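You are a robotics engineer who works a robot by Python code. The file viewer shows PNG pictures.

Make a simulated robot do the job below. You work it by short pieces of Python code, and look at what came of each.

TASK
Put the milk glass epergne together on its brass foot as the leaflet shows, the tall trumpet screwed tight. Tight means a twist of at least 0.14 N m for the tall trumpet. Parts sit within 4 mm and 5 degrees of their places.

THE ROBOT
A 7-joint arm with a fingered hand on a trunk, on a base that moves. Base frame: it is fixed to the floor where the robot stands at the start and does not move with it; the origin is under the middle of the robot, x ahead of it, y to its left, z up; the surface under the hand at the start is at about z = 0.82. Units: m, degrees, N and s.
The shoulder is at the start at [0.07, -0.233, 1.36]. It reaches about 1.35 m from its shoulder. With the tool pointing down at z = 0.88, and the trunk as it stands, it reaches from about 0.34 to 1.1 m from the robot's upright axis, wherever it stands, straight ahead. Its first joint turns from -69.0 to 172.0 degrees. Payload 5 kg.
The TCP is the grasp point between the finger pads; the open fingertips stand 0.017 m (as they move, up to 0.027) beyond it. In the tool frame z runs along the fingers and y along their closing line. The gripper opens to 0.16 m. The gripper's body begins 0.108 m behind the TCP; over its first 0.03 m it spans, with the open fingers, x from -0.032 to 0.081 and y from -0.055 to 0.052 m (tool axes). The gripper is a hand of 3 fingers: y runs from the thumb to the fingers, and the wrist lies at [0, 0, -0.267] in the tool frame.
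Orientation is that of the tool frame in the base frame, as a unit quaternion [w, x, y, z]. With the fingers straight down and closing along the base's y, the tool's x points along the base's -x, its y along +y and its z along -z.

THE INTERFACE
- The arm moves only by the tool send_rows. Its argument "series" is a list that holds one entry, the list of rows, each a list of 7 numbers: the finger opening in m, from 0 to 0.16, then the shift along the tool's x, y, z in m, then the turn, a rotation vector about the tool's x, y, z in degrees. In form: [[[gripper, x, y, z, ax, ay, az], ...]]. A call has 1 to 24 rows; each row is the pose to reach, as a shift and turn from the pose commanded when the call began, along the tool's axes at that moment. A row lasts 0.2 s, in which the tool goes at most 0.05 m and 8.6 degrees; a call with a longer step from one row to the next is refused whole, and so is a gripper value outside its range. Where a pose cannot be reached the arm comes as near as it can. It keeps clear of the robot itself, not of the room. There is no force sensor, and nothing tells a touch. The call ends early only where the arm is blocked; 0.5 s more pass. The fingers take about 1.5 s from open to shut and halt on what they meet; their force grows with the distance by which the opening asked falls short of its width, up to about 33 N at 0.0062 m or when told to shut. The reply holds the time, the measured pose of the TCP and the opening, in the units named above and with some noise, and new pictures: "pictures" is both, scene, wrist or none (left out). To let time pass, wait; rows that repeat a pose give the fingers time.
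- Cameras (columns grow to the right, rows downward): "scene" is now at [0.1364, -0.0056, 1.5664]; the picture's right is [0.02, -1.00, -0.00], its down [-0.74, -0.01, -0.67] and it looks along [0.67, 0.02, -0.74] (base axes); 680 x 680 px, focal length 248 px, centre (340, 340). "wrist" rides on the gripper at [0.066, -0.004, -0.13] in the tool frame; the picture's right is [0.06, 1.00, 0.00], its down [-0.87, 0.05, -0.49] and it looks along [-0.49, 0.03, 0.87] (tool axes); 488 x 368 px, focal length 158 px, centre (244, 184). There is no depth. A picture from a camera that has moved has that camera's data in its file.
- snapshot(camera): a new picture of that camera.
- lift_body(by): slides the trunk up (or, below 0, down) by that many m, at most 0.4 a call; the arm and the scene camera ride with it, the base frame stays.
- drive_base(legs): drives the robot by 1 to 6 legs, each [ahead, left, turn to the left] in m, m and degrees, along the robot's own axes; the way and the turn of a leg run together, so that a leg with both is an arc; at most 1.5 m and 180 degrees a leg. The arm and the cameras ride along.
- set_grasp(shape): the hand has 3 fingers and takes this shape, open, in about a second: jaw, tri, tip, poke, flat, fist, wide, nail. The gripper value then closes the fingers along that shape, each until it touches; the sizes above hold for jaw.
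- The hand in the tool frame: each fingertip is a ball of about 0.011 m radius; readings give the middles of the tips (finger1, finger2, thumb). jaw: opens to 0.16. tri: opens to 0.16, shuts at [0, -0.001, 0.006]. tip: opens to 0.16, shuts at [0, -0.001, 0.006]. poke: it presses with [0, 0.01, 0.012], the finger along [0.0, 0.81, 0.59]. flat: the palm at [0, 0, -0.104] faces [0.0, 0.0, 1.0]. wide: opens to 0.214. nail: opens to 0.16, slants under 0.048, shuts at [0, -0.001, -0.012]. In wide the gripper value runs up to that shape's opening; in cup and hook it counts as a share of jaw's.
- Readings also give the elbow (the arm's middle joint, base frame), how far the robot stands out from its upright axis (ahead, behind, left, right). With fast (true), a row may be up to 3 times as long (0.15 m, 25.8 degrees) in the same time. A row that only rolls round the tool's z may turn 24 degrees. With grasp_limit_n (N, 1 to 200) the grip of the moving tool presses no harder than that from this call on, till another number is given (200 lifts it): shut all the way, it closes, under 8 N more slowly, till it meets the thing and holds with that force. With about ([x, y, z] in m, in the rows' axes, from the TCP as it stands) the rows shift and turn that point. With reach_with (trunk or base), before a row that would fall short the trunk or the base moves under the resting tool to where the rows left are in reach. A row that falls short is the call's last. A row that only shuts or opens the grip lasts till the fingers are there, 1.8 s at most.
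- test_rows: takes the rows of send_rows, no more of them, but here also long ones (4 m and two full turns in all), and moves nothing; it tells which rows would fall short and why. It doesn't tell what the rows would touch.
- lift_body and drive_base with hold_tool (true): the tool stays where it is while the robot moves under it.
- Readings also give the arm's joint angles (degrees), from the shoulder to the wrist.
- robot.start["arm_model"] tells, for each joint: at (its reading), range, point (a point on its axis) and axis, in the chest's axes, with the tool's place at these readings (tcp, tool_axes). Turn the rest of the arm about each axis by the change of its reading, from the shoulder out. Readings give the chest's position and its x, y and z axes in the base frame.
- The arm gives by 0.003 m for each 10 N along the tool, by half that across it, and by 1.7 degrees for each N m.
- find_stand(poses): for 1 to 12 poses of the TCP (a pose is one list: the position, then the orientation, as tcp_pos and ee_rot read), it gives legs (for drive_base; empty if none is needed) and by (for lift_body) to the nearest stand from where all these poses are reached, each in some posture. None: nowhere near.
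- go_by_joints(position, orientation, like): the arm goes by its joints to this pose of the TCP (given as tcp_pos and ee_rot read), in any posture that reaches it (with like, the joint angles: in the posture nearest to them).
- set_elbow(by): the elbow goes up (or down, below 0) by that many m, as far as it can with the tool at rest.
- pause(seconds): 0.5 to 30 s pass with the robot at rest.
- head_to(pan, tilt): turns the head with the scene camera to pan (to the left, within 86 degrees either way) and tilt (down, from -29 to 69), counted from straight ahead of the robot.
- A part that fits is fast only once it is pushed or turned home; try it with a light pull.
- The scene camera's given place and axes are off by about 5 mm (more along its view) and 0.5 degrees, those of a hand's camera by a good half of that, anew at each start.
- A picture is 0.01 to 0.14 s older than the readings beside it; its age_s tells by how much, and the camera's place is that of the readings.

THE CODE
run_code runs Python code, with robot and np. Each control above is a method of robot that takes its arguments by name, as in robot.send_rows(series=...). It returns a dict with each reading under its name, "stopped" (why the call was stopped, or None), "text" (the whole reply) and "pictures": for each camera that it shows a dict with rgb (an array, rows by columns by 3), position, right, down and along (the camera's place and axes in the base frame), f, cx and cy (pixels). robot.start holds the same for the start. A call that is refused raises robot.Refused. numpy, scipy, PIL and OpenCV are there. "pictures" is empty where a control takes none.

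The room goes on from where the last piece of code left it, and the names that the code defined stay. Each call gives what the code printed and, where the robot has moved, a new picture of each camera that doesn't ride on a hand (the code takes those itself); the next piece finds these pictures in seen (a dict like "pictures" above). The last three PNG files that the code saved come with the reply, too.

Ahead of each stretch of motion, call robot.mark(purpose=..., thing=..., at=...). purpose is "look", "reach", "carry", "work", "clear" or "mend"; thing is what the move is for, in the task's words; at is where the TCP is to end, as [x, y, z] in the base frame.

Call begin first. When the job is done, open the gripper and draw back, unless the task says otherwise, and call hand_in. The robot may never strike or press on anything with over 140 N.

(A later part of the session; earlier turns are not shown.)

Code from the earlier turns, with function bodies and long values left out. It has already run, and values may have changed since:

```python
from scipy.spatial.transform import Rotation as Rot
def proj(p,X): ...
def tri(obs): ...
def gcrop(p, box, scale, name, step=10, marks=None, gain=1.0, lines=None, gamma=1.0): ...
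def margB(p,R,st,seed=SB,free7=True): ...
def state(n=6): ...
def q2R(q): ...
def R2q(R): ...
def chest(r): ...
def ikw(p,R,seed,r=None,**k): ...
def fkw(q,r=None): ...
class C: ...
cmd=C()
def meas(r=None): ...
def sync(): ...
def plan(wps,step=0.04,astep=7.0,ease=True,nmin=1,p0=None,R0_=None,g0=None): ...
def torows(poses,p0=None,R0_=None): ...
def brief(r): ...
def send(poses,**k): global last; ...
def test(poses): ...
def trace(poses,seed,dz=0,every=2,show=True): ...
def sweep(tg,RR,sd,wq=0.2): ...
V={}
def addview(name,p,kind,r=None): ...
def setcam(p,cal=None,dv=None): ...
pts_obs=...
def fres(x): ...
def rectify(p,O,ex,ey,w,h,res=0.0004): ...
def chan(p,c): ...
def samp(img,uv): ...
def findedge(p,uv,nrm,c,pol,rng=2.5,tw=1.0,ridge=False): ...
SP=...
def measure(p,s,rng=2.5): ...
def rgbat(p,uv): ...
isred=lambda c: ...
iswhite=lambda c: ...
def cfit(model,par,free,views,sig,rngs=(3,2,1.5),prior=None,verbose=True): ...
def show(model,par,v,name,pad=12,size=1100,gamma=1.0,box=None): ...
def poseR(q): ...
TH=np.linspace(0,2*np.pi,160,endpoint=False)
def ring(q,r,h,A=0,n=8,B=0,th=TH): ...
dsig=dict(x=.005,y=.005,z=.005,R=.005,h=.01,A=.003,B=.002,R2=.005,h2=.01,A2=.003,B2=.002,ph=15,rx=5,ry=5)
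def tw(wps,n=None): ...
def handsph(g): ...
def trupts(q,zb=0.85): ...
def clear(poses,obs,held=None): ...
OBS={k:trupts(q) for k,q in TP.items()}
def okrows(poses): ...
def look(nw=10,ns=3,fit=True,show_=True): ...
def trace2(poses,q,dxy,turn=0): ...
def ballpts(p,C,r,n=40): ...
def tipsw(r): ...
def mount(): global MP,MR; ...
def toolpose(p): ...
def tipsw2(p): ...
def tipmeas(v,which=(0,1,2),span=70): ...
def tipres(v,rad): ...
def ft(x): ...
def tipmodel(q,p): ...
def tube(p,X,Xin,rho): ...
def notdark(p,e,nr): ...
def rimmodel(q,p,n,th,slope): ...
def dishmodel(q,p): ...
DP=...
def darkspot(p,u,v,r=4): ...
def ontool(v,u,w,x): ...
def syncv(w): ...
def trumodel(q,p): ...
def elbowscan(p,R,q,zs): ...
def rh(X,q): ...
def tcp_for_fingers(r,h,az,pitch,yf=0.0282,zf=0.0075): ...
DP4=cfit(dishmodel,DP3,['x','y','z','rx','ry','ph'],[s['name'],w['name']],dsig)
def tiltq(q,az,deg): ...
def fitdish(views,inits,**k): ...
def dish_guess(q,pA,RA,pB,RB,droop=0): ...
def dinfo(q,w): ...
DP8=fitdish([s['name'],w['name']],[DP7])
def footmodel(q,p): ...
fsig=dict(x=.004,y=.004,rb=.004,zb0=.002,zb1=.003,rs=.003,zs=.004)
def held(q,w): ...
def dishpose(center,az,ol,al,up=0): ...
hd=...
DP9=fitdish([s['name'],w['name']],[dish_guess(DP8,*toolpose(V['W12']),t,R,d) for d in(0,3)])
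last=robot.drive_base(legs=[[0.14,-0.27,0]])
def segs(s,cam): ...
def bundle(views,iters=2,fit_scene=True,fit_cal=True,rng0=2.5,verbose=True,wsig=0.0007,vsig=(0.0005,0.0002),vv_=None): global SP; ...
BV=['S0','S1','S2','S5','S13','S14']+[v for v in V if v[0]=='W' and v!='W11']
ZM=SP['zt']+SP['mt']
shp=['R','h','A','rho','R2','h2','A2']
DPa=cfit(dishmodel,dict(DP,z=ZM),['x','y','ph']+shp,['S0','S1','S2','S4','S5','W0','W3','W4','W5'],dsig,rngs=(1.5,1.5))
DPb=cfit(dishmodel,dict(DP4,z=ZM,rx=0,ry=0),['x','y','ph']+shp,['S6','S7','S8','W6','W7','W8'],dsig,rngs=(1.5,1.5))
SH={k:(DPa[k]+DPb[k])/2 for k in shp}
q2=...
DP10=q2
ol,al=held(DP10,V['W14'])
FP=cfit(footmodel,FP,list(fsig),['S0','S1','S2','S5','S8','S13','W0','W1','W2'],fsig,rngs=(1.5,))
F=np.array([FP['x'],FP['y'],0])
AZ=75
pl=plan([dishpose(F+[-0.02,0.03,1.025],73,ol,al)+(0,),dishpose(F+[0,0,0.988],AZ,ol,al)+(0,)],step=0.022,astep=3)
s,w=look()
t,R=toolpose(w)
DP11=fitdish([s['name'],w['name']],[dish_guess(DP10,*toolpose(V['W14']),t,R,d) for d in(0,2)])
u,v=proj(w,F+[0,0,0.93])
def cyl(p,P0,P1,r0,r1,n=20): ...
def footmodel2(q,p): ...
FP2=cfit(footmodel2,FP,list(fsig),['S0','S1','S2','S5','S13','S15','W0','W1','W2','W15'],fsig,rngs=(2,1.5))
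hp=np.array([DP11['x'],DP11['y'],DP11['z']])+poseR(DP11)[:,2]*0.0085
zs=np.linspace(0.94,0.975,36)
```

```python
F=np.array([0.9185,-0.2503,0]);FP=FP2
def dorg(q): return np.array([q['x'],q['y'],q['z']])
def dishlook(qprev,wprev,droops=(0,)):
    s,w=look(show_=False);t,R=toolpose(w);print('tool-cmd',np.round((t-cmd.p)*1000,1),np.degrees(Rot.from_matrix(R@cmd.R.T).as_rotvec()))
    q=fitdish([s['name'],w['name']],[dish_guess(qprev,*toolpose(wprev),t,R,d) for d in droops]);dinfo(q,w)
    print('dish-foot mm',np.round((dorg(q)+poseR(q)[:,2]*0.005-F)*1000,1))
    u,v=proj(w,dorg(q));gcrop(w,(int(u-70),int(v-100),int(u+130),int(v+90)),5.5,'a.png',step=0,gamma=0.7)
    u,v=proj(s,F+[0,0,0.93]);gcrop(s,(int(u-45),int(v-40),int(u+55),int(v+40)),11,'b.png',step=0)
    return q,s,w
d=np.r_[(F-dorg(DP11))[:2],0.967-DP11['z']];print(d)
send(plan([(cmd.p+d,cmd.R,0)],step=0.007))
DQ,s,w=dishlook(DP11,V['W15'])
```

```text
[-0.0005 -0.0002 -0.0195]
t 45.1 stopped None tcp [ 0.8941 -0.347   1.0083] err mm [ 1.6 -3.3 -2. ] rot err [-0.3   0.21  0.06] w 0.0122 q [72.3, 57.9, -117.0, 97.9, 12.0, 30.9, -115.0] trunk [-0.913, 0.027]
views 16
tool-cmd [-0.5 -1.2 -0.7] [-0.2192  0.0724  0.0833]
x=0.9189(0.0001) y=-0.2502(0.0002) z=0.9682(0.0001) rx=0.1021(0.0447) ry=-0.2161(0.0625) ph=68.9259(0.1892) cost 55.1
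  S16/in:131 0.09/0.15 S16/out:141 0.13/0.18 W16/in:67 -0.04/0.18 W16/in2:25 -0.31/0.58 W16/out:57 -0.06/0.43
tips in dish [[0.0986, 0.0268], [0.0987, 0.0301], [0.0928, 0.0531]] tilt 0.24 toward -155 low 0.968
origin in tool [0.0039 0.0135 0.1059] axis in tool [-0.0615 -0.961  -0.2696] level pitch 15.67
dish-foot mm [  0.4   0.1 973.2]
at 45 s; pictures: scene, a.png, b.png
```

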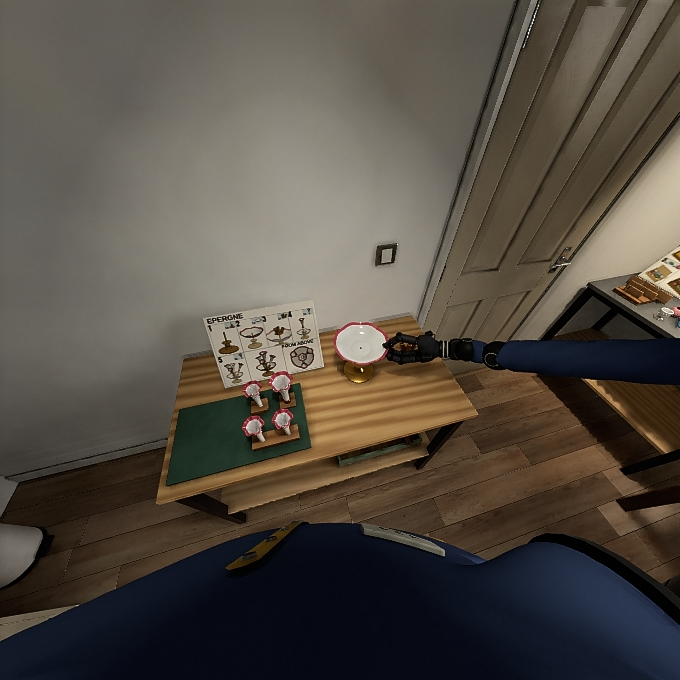

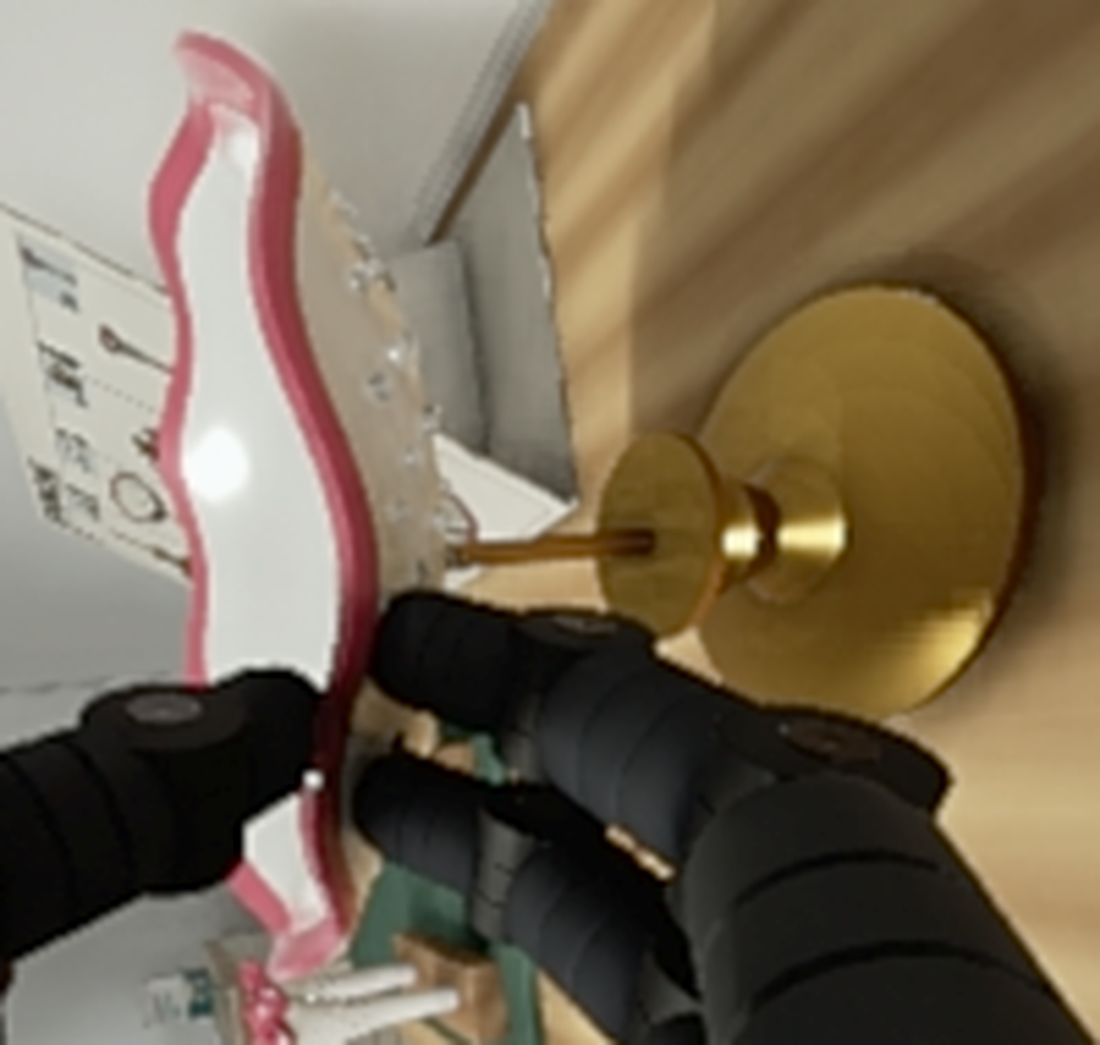

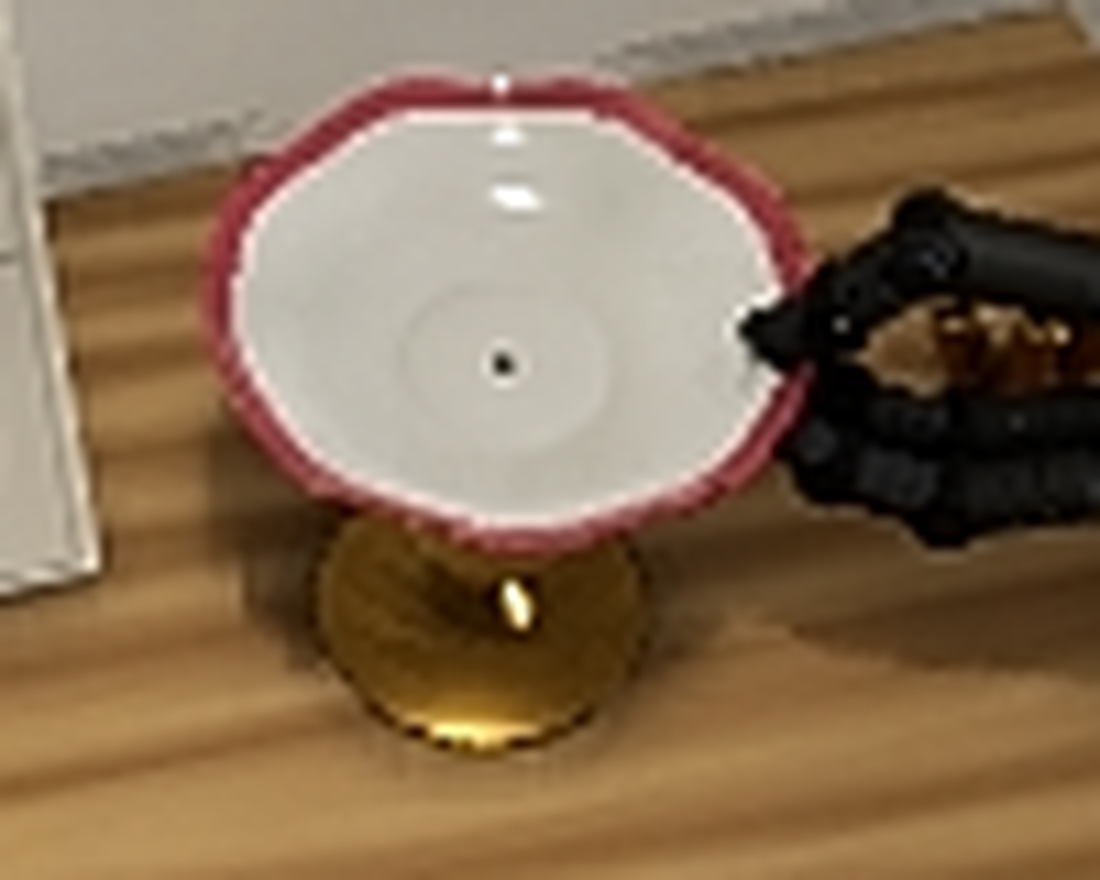

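```python
send(plan([(cmd.p+[-0.0003,0,-0.02],cmd.R,0)],step=0.004))
DQ,s,w=dishlook(DQ,w,(0,-4,-8))
```

```text
t 46.9 stopped None tcp [ 0.8929 -0.3445  0.9905] err mm [ 0.7 -0.8  0.2] rot err [-0.07 -0.05  0.17] w 0.0122 q [70.4, 56.9, -116.8, 96.3, 13.3, 31.5, -115.6] trunk [-0.913, 0.027]
views 17
tool-cmd [ 1.1 -1.3  0.5] [ 0.015  -0.106   0.0106]
x=0.9194(0.0001) y=-0.2491(0.0002) z=0.9495(0.0001) rx=0.3469(0.0383) ry=-0.7421(0.0551) ph=68.5968(0.1310) cost 51.9
  S17/in:128 -0.00/0.11 S17/out:135 0.19/0.10 W17/in:72 0.02/0.29 W17/in2:25 -0.12/0.40 W17/out:68 0.02/0.48
tips in dish [[0.0995, 0.0273], [0.0992, 0.0307], [0.0935, 0.0536]] tilt 0.82 toward -155 low 0.9489
origin in tool [0.0027 0.0137 0.1067] axis in tool [-0.0673 -0.9602 -0.2712] level pitch 15.77
dish-foot mm [  0.8   1.2 954.5]
at 47 s; pictures: scene, a.png, b.png
```

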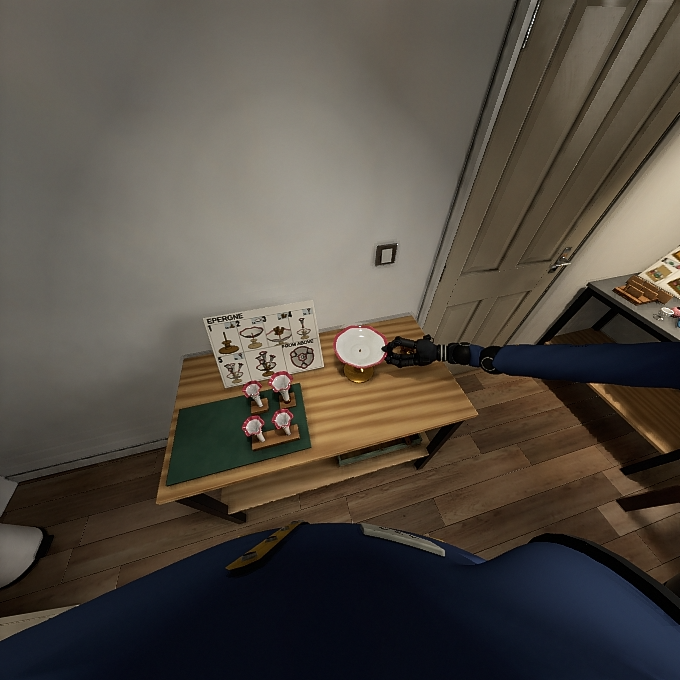

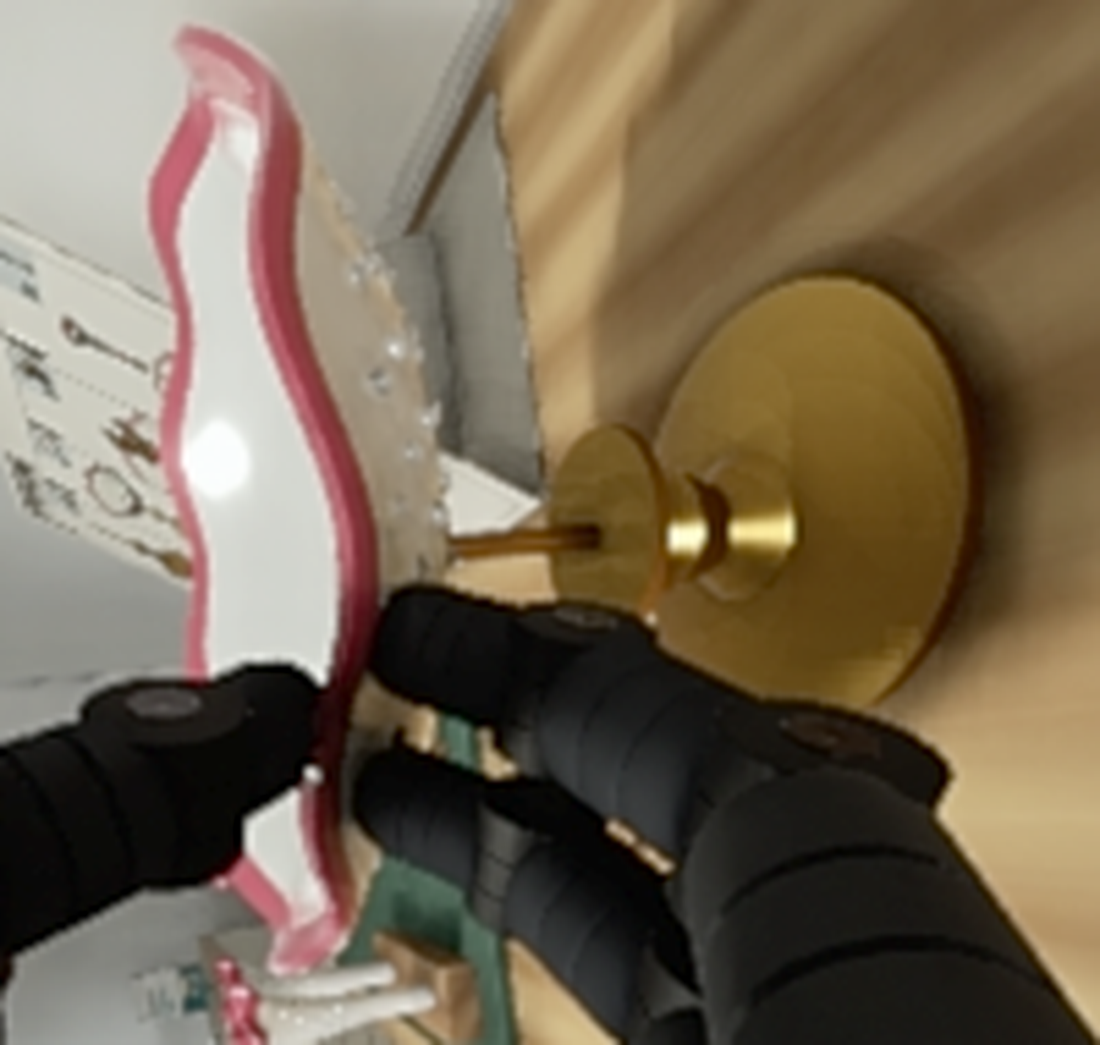

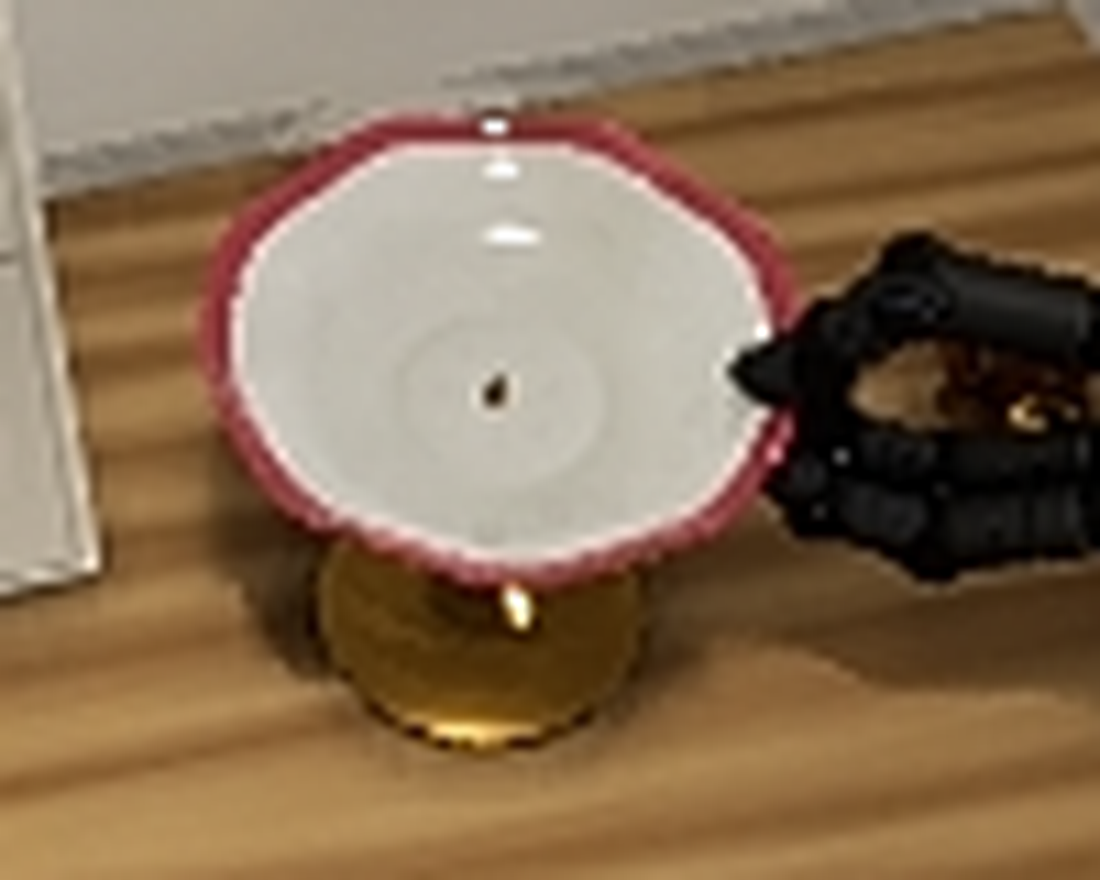

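```python
d=np.array([-0.0007,-0.001,0.8845-DQ['z']])
send(plan([(cmd.p+d*[1,1,0.9],cmd.R,0)],step=0.009,ease=False)+plan([(cmd.p+d,cmd.R,0)],step=0.003,ease=False,p0=cmd.p+d*[1,1,0.9]))
DQ,s,w=dishlook(DQ,w,(0,-4))
```

```text
t 49.3 stopped None tcp [ 0.8928 -0.3487  0.9397] err mm [ 1.3 -4.  14.3] rot err [ 1.86 -1.09  0.37] w 0.0131 q [66.0, 53.5, -117.6, 89.7, 19.5, 34.9, -115.2] trunk [-0.913, 0.027]
views 18
tool-cmd [ 0.7 -3.  16. ] [ 1.8613 -1.1815  0.2292]
x=0.9310(0.0005) y=-0.2589(0.0004) z=0.9101(0.0002) rx=-0.8633(0.1622) ry=-4.8124(0.2283) ph=76.1159(0.0000) cost 26.6
  S18/in:45 0.02/0.49 S18/out:46 0.17/0.59 W18/out:22 -0.14/0.46
tips in dish [[0.0961, 0.0295], [0.099, 0.0354], [0.0868, 0.0527]] tilt 4.89 toward -190 low 0.9066
origin in tool [0.0164 0.0079 0.1002] axis in tool [-0.1312 -0.9637 -0.2326] level pitch 13.57
dish-foot mm [ 12.   -8.5 915. ]
at 49 s; pictures: scene, a.png, b.png
```

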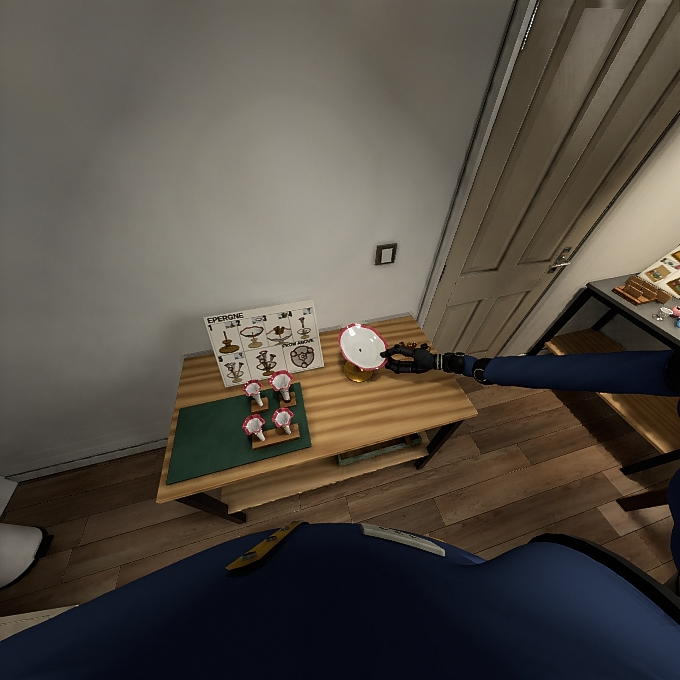

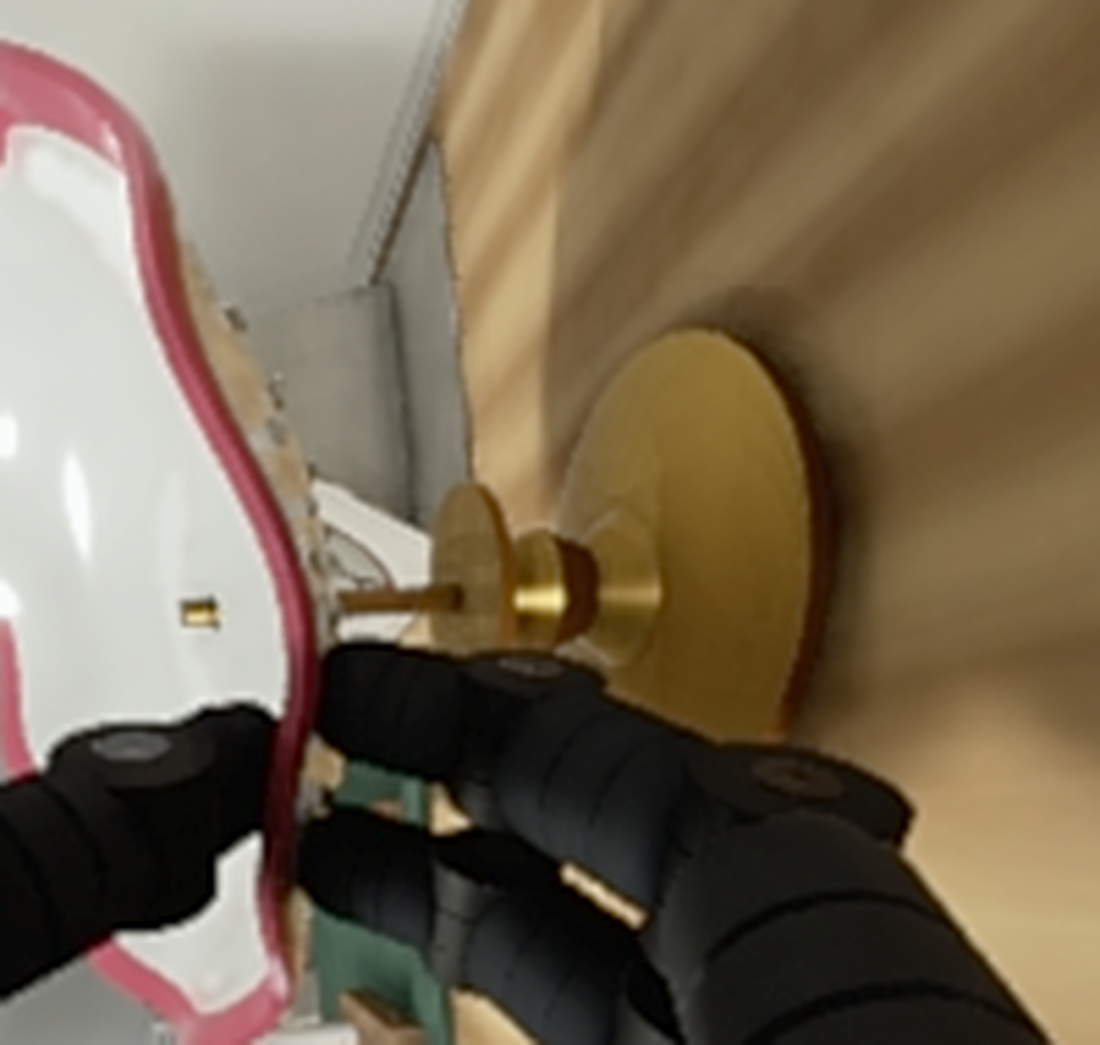

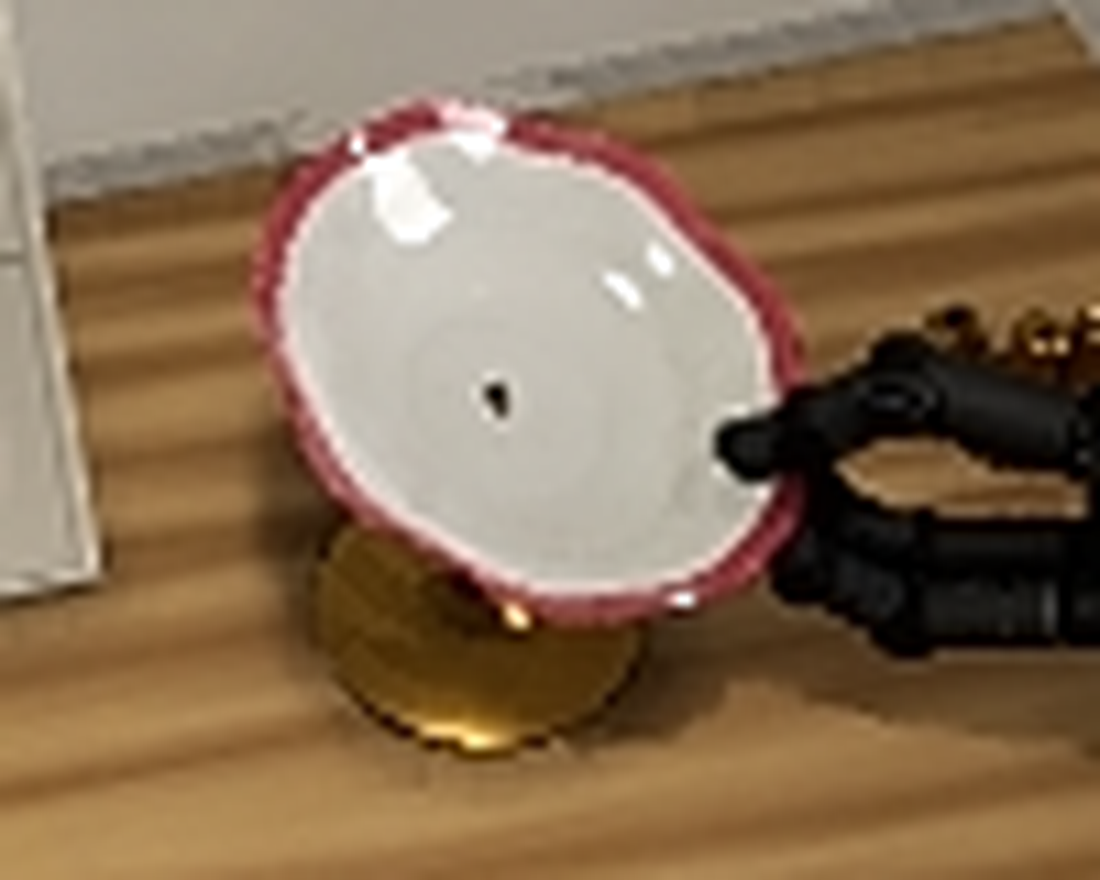

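```python
print(last['text'])
ins=[]
for a in(18,24,30):
    q=tiltq(dict(DQ,ph=69),255,a);o=F+[0,0,0.951]-poseR(q)[:,2]*0.008;q.update(x=o[0],y=o[1],z=o[2]);ins.append(q)
DQ=fitdish(['S18','W18'],ins);dinfo(DQ,w);print('hole-foot',(dorg(DQ)+poseR(DQ)[:,2]*0.005-F)*1000)
cfit(footmodel2,FP,['x','y'],['W18'],fsig,rngs=(2.5,1.5));cfit(footmodel2,FP,['x','y'],['W17'],fsig,rngs=(2.5,1.5))
show(dishmodel,DQ,'W18','a.png',pad=30)
u,v=proj(w,F+[0,0,0.92]);gcrop(w,(int(u-50),int(v-25),int(u+50),int(v+25)),13,'b.png',step=0,gamma=0.7,marks=proj(w,np.array([F+[0,0,z] for z in(0.885,0.945,0.962)])))
w15=V['W15'];u,v=proj(w15,F+[0,0,0.94]);gcrop(w15,(int(u-22),int(v-10),int(u+22),int(v+10)),30,'c.png',step=0,gamma=0.7,marks=proj(w15,np.array([F+[0,0,z] for z in(0.93,0.945,0.962)])))
```

```text
t: 49.3
tcp_pos: [0.8928, -0.3487, 0.9397]
ee_rot: [-0.618, 0.775, -0.114, 0.06]
width: 0.0131
shape: jaw
fingertips: [[0.0151, 0.0017, -0.0001], [-0.015, -0.0004, 0.0002], [0.0, -0.0214, 0.0044]]
joint angles: [66.0, 53.5, -117.6, 89.7, 19.5, 34.9, -115.2]
elbow: [0.5497, -0.8401, 1.3591]
joints allow a turn about the tool's z of: [330.0, -70.0]
trunk travel left (down, up): [-0.913, 0.027]
robot x, y, heading: [0.1532, -0.1815, 0.3]
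stands out: [0.79, 0.28, 0.28, 0.767]
chest position: [0.1546, -0.1881, 1.5218]
chest axes: [[1.0, 0.0057, -0.0006], [-0.0057, 1.0, 0.0049], [0.0006, -0.0049, 1.0]]
head pan, tilt: [1.1, 47.9]
x=0.9189(0.0001) y=-0.2480(0.0002) z=0.9495(0.0001) rx=19.9268(0.0435) ry=-5.2579(0.0602) ph=68.6393(0.1666) cost 41.5
  S18/in:112 0.01/0.15 S18/out:123 0.16/0.20 W18/in:83 0.04/0.22 W18/in2:14 0.38/0.34 W18/out:64 -0.01/0.35
tips in dish [[0.1018, 0.0267], [0.1001, 0.0296], [0.084, 0.044]] tilt 20.61 toward -105 low 0.9355
origin in tool [ 0.0001 -0.0315  0.0987] axis in tool [-0.044  -0.8301 -0.5559] level pitch 33.81
hole-foot [ -0.0608   0.6125 954.2261]
x=0.9188(0.0002) y=-0.2437(0.0007) cost 4.4
  W18/s:24 0.05/0.18 W18/ra:8 -0.19/0.28 W18/rb:13 -0.21/0.30
x=0.9195(0.0002) y=-0.2480(0.0004) cost 6.1
  W17/bf:3 0.75/0.91 W17/s:23 -0.01/0.11 W17/ra:14 -0.03/0.30 W17/rb:13 -0.01/0.31
at 49 s; pictures: a.png, b.png, c.png
```

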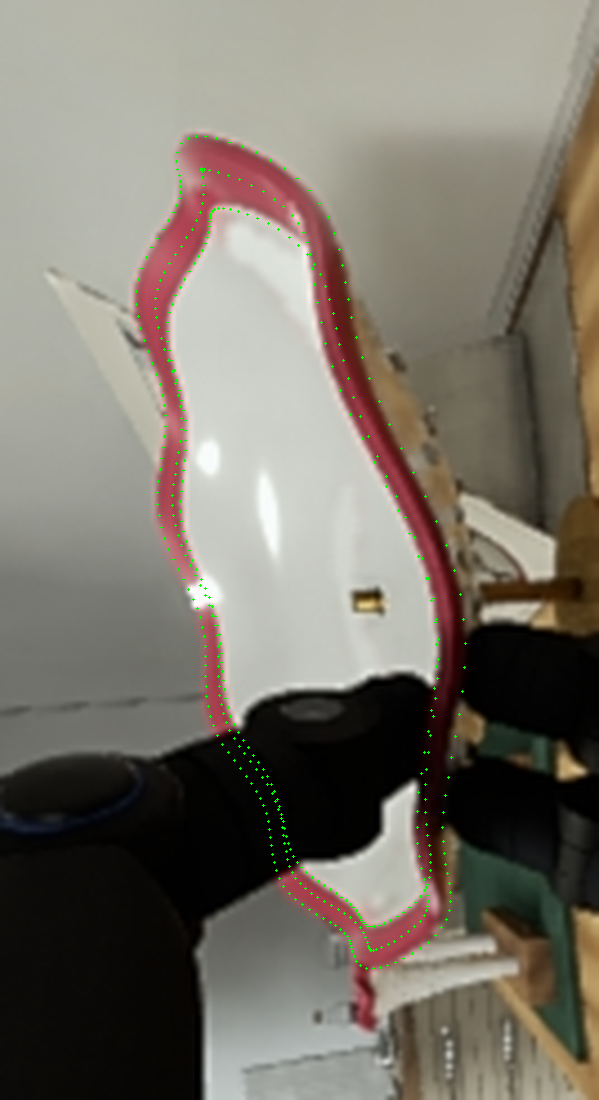

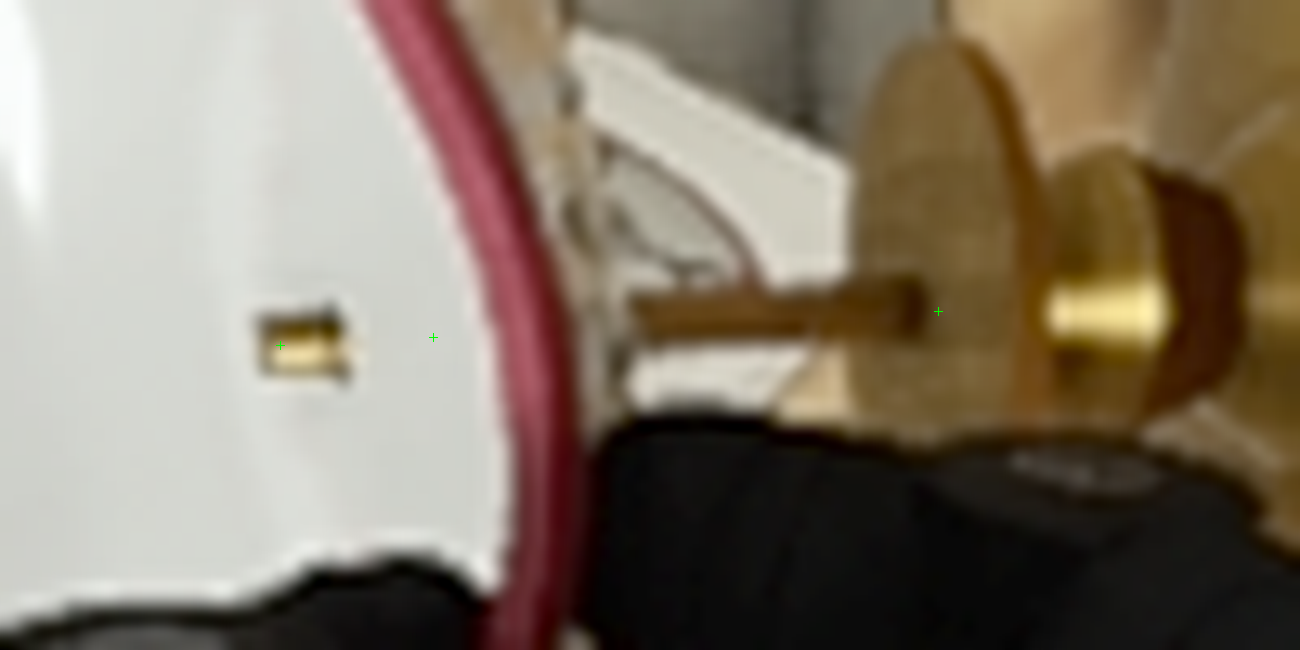

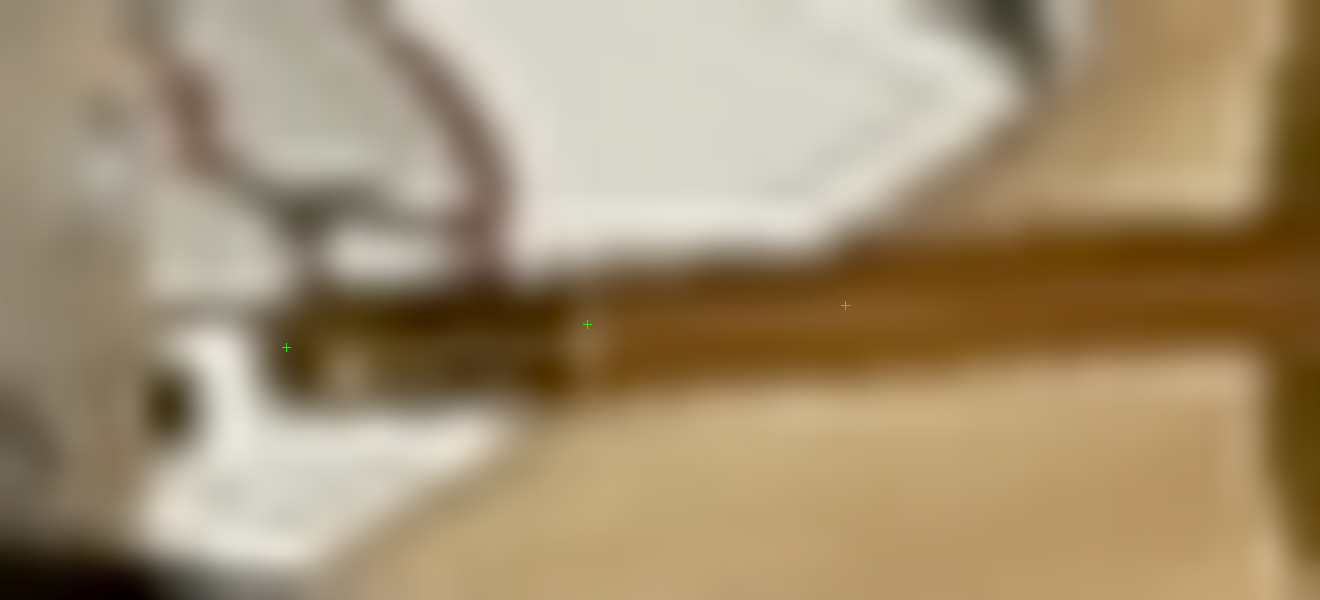

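```python
def footmodel3(q,p):
    th=np.linspace(0,2*np.pi,80,endpoint=False);cam=p['position'];az=np.arctan2(cam[1]-q['y'],cam[0]-q['x']);cs=np.cos(th-az)
    z0=0.8222;rg=lambda r,z:ring(q,r,z-z0,th=th);P=lambda z:ring(q,0,z-z0,th=th[:1])[0]
    fl=lambda p,e,nr:(rgbat(p,e-2.5*nr)[:,0]>45)&(rgbat(p,e+2.5*nr)[:,0]>40)&(rgbat(p,e-2*nr)[:,2]>rgbat(p,e+2*nr)[:,2]+10)&(rgbat(p,e+2*nr)[:,2]<70)&~isred(rgbat(p,e+2*nr))
    if p['kind']=='S':
        return [('bn',rg(q['rb'],q['zb0']),rg(q['rb']-.005,q['zb0']),'B',-1,8,lambda p,e,nr:fl(p,e,nr)&(cs>0.1))]
    br=lambda p,e,nr:(rgbat(p,e-2.5*nr)[:,0]>40)&(rgbat(p,e+2.5*nr)[:,0]>45)
    o=[('bf',rg(q['rb'],q['zb1']),rg(q['rb']-.005,q['zb1']),'B',-1,7,lambda p,e,nr:fl(p,e,nr)&(cs<0.2)),
       ('bt',rg(q['rb'],q['zb1']),rg(q['rb']-.005,q['zb1']),'G',1,8,lambda p,e,nr:br(p,e,nr)&(cs>0.5)),
       ('s',rg(q['rs'],q['zs']),rg(q['rs']-.005,q['zs']),'B',-1,8,lambda p,e,nr:fl(p,e,nr)&(cs<0)),
       ('sn',rg(q['rs'],q['zs']),rg(q['rs']-.005,q['zs']),'G',1,6,lambda p,e,nr:br(p,e,nr)&(cs>0.4))]
    a,b,m=cyl(p,P(0.899),P(0.942),q['rr'],q['rr'])
    rf=lambda p,e,nr:(rgbat(p,e+1.5*nr)[:,2]<45)&(rgbat(p,e+1.5*nr)[:,0]>50)&(rgbat(p,e-2*nr)[:,2]>60)
    return o+[('ra',a,m,'gray',-1,10,rf),('rb',b,m,'gray',-1,10,rf)]
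fsig.update(z=0.003,rx=2,ry=2)
F3=cfit(footmodel3,dict(FP,z=0.8222,rx=0,ry=0),['rb','zb1','rs','zs','rr'],['W15'],fsig,rngs=(2,1.5))
for k in('15','16','17','18'):
    print(k);q=cfit(footmodel3,F3,['x','y','z','rx','ry'],['S'+k,'W'+k],fsig,rngs=(4,2.5,1.5,1.5))
    print('   axis at 0.955',ring(q,0,0.955-0.8222,th=TH[:1])[0])
FQ=q;show(footmodel3,q,'W18','a.png',gamma=0.7)
```

```text
rb=0.0655(0.0002) zb1=0.8268(0.0003) rs=0.0297(0.0001) zs=0.8855(0.0002) rr=0.0037(0.0002) cost 8.7
  W15/bf:8 0.03/0.09 W15/bt:10 0.02/0.28 W15/s:34 0.00/0.11 W15/sn:15 -0.05/0.25 W15/ra:17 0.14/0.09 W15/rb:16 -0.25/0.30
15
x=0.9185(0.0002) y=-0.2497(0.0005) z=0.8219(0.0004) rx=0.1955(0.2410) ry=-0.1284(0.1574) cost 8.9
  S15/bn:25 0.07/0.40 W15/bf:8 -0.01/0.08 W15/bt:10 0.02/0.25 W15/s:34 0.03/0.09 W15/sn:15 -0.00/0.28 W15/ra:17 -0.03/0.09 W15/rb:15 -0.03/0.16
   axis at 0.955 [ 0.9182 -0.2502  0.9547]
16
x=0.9194(0.0002) y=-0.2496(0.0005) z=0.8244(0.0004) rx=0.9123(0.2354) ry=-1.3747(0.1277) cost 26.9
  S16/bn:22 0.33/0.44 W16/bf:16 0.27/0.23 W16/bt:8 0.10/0.45 W16/s:25 -0.49/0.32 W16/sn:16 -0.08/0.27 W16/ra:17 -0.20/0.26 W16/rb:16 -0.13/0.30
   axis at 0.955 [ 0.9162 -0.2517  0.9571]
17
x=0.9222(0.0002) y=-0.2500(0.0006) z=0.8234(0.0004) rx=0.5805(0.2242) ry=-1.6813(0.1415) cost 22.3
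  S17/bn:16 0.68/0.69 W17/bf:16 0.08/0.44 W17/bt:6 0.11/0.50 W17/s:25 -0.35/0.31 W17/sn:16 -0.03/0.15 W17/ra:13 -0.13/0.20 W17/rb:12 0.02/0.26
   axis at 0.955 [ 0.9183 -0.2514  0.9562]
18
x=0.9192(0.0007) y=-0.2487(0.0010) z=0.8235(0.0004) rx=0.2068(0.2898) ry=-0.0741(0.4761) cost 10.1
  S18/bn:20 0.10/0.39 W18/s:24 0.05/0.17 W18/sn:18 -0.01/0.19 W18/ra:11 -0.14/0.38 W18/rb:10 -0.23/0.33
   axis at 0.955 [ 0.919  -0.2491  0.9563]
at 49 s; pictures: a.png
```

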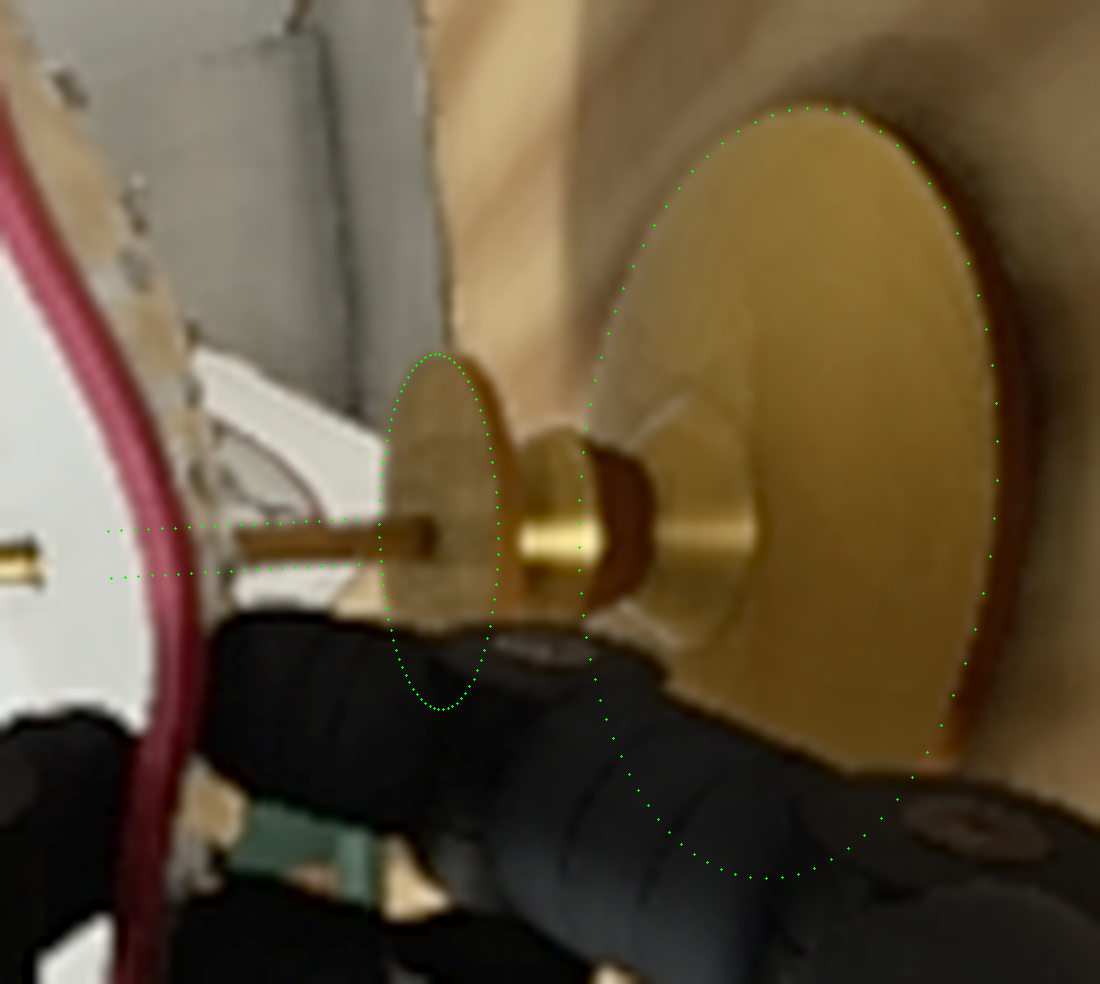

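```python
robot.mark(purpose='mend',thing='dish',at=[0.892,-0.346,0.992])
up=np.array([0.0,-0.0005,0.0665])
send(plan([(cmd.p+up,cmd.R,0)],step=0.006))
s,w=look(show_=False);t,R=toolpose(w);print('tool-cmd',np.round((t-cmd.p)*1000,1),np.degrees(Rot.from_matrix(R@cmd.R.T).as_rotvec()),last['fingertips'])
ins=[]
for a in(-6,-3,0,3,6,12):
    q=tiltq(dict(DQ,ph=69),255,a);o=F+[0,0,0.956]-poseR(q)[:,2]*0.008;q.update(x=o[0],y=o[1],z=o[2]);ins.append(q)
DQ=fitdish([s['name'],w['name']],ins);dinfo(DQ,w);print('hole-foot',(dorg(DQ)+poseR(DQ)[:,2]*0.005-F)*1000)
show(dishmodel,DQ,w['name'],'a.png',pad=50)
u,v=proj(s,F+[0,0,0.93]);gcrop(s,(int(u-45),int(v-40),int(u+55),int(v+40)),11,'b.png',step=0)
```

```text
t 52.4 stopped None tcp [ 0.8915 -0.3461  0.9908] err mm [-0.  -0.9 -1.1] rot err [ 0.08 -0.09  0.  ] w 0.0109 q [71.3, 57.1, -117.7, 96.7, 13.7, 31.4, -115.2] trunk [-0.913, 0.027]
views 19
tool-cmd [-1.1 -0.5 -1. ] [-0.0647 -0.074   0.0372] [[0.014, 0.0051, 0.0015], [-0.0149, 0.0053, 0.0011], [0.0002, -0.017, 0.0044]]
x=0.9192(0.0001) y=-0.2513(0.0002) z=0.9661(0.0001) rx=3.6007(0.0446) ry=-0.8791(0.0599) ph=67.6271(0.1891) cost 67.8
  S19/in:136 0.08/0.23 S19/out:144 0.15/0.23 W19/in:70 -0.06/0.20 W19/in2:19 -0.34/0.36 W19/out:62 0.02/0.59
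tips in dish [[0.0977, 0.025], [0.0992, 0.0265], [0.0872, 0.0457]] tilt 3.71 toward -104 low 0.9635
origin in tool [ 0.0048 -0.0024  0.1016] axis in tool [-0.055  -0.9438 -0.3258] level pitch 19.04
hole-foot [  0.6533  -1.2925 971.1097]
at 52 s; pictures: scene, a.png, b.png
```

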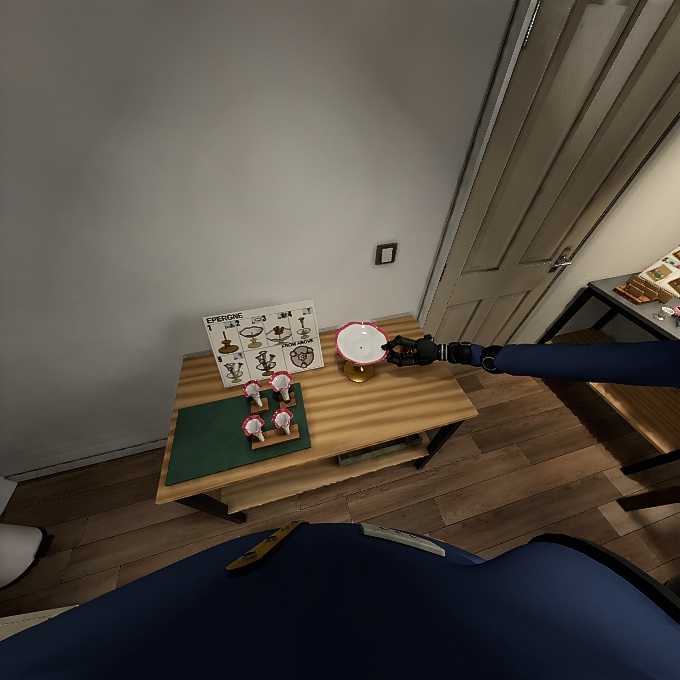

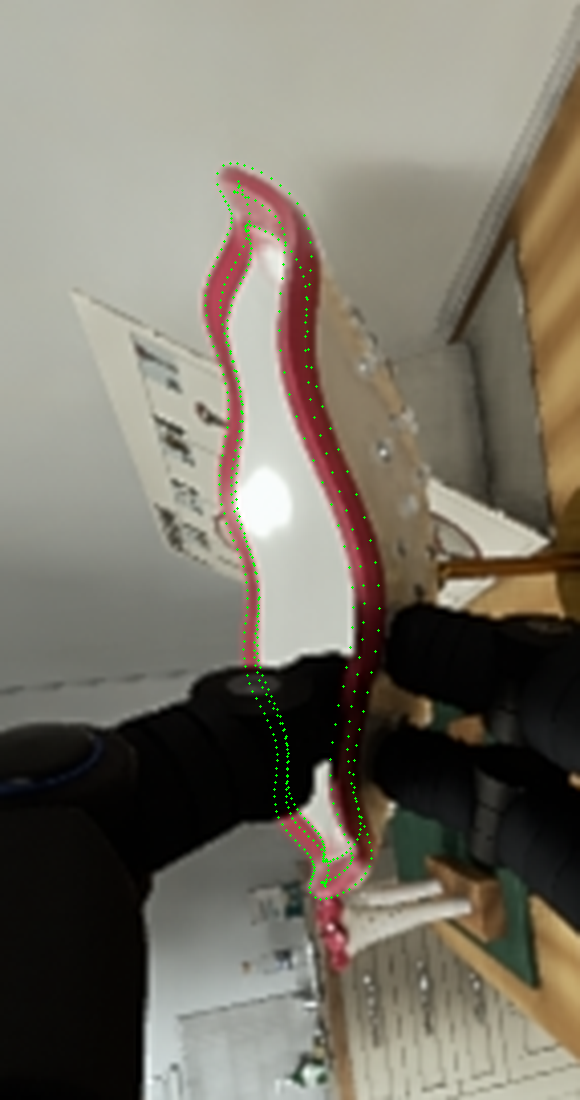

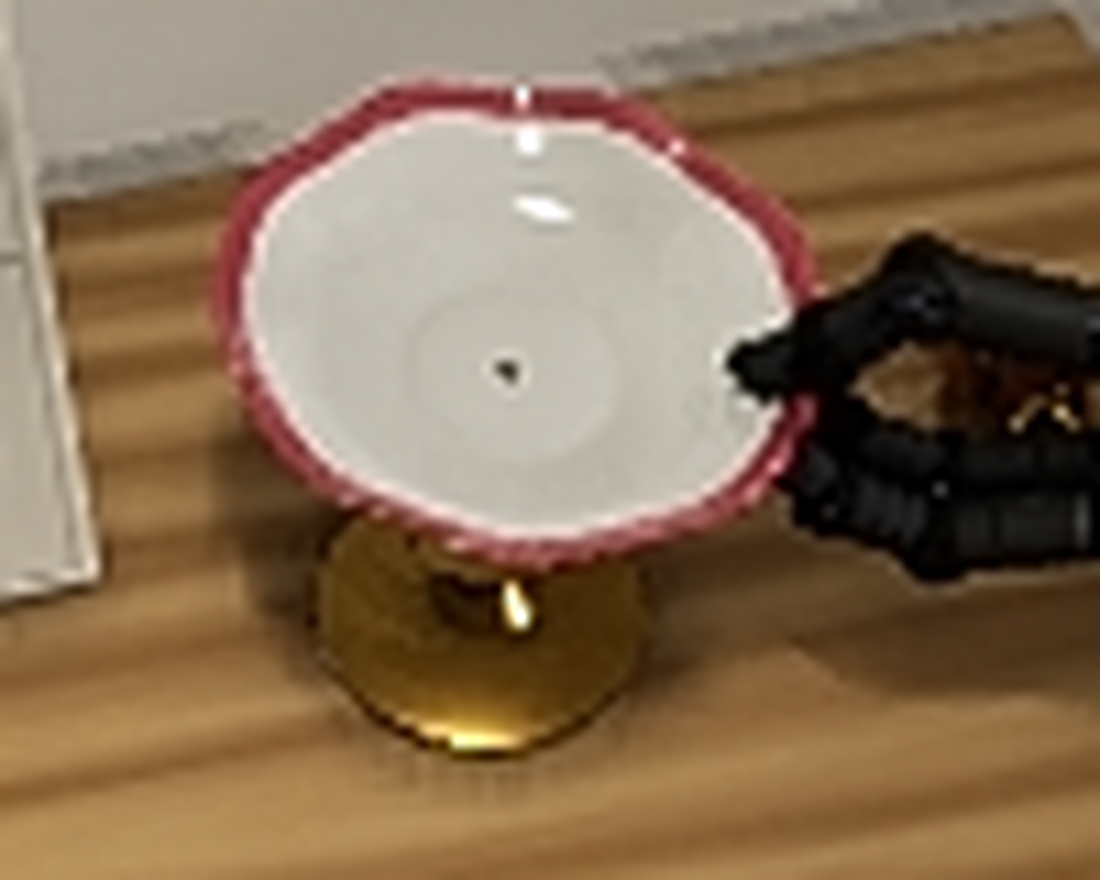

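```python
def regS(k): bundle(['S%s'%k],fit_scene=False,fit_cal=False,vsig=(0.002,0.001),verbose=False)
def regW(k):
    p=V['W%s'%k];p['dv']=np.zeros(6);setcam(p)
    q=cfit(footmodel3,dict(F3,x=F[0],y=F[1]),['x','y','z'],[p['name']],dict(fsig,x=.001,y=.001,z=.001),rngs=(3,2,1.5),verbose=False)
    d=np.array([F[0]-q['x'],F[1]-q['y'],0.8222-q['z']]);p['dv'][3:]=p['M0'].T@d;setcam(p);return d
def rel(k,q0):
    regS(k);d=regW(k)
    q=cfit(dishmodel,q0,['x','y','z','rx','ry','ph'],['S%s'%k,'W%s'%k],dsig,rngs=(2,1.5),verbose=False)
    qs=cfit(dishmodel,q,['x','y'],['S%s'%k],dsig,rngs=(1.5,),verbose=False)
    qw=cfit(dishmodel,q,['x','y','z','rx','ry','ph'],['W%s'%k],dsig,rngs=(1.5,),verbose=False)
    h=lambda q:np.round((dorg(q)+poseR(q)[:,2]*0.005-F)*1000,1)
    print(k,'regW',np.round(d*1000,1),'regS',np.round(np.degrees(V['S%s'%k]['dv'][:3]),2),'both',h(q),'S',h(qs)[:2],'W',h(qw),'tilt',round(q['rx'],1),round(q['ry'],1));return q
for k,z in(('15',0.9865),('16',0.968),('17',0.9495)): rel(k,dict(DP11,z=z))
DQ=rel('19',DQ)
# foot from registered scene views only
for v in('S2','S13','S15','S16','S17','S19'):
    q=cfit(footmodel3,dict(F3,x=F[0],y=F[1]),['x','y'],[v],fsig,rngs=(2,1.5),verbose=False);print(v,np.round([q['x'],q['y']],4))
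q=cfit(footmodel,FP,['x','y'],['S1','S2'],fsig,rngs=(1.5,))
```

```text
15 regW [ 0.2 -0.2  0.1] regS [-0. -0.  0.] both [  0.6   0.1 991.6] S [1.2 0. ] W [  0.3  -0.  991.6] tilt 0.2 -0.4
16 regW [ 1.4 -1.8 -0.5] regS [-0.   -0.    0.01] both [  1.    0.1 972.5] S [ 1.6 -0.1] W [  1.    0.1 972.5] tilt 0.2 -0.3
17 regW [-1.2 -0.8 -0.6] regS [-0.   -0.    0.01] both [  0.2   1.2 953.9] S [1.  1.2] W [  0.2   1.2 953.9] tilt 0.4 -0.5
19 regW [-0.5 -0.6  0.6] regS [0.   0.01 0.01] both [  0.3  -1.4 971.7] S [ 1.2 -1.6] W [ -0.2  -0.9 971.5] tilt 3.6 -0.9
S2 [ 0.9191 -0.25  ]
S13 [ 0.92   -0.2502]
S15 [ 0.918  -0.2497]
S16 [ 0.9181 -0.2509]
S17 [ 0.9179 -0.2505]
S19 [ 0.9193 -0.2498]
x=0.9189(0.0004) y=-0.2500(0.0003) cost 7.7
  S1/bn:21 0.12/0.23 S1/bf:23 0.01/0.13 S1/s:36 0.07/0.23 S2/bn:20 0.06/0.19 S2/bf:20 0.09/0.15 S2/s:31 0.07/0.36
at 52 s; pictures: none, as the robot has not moved
```

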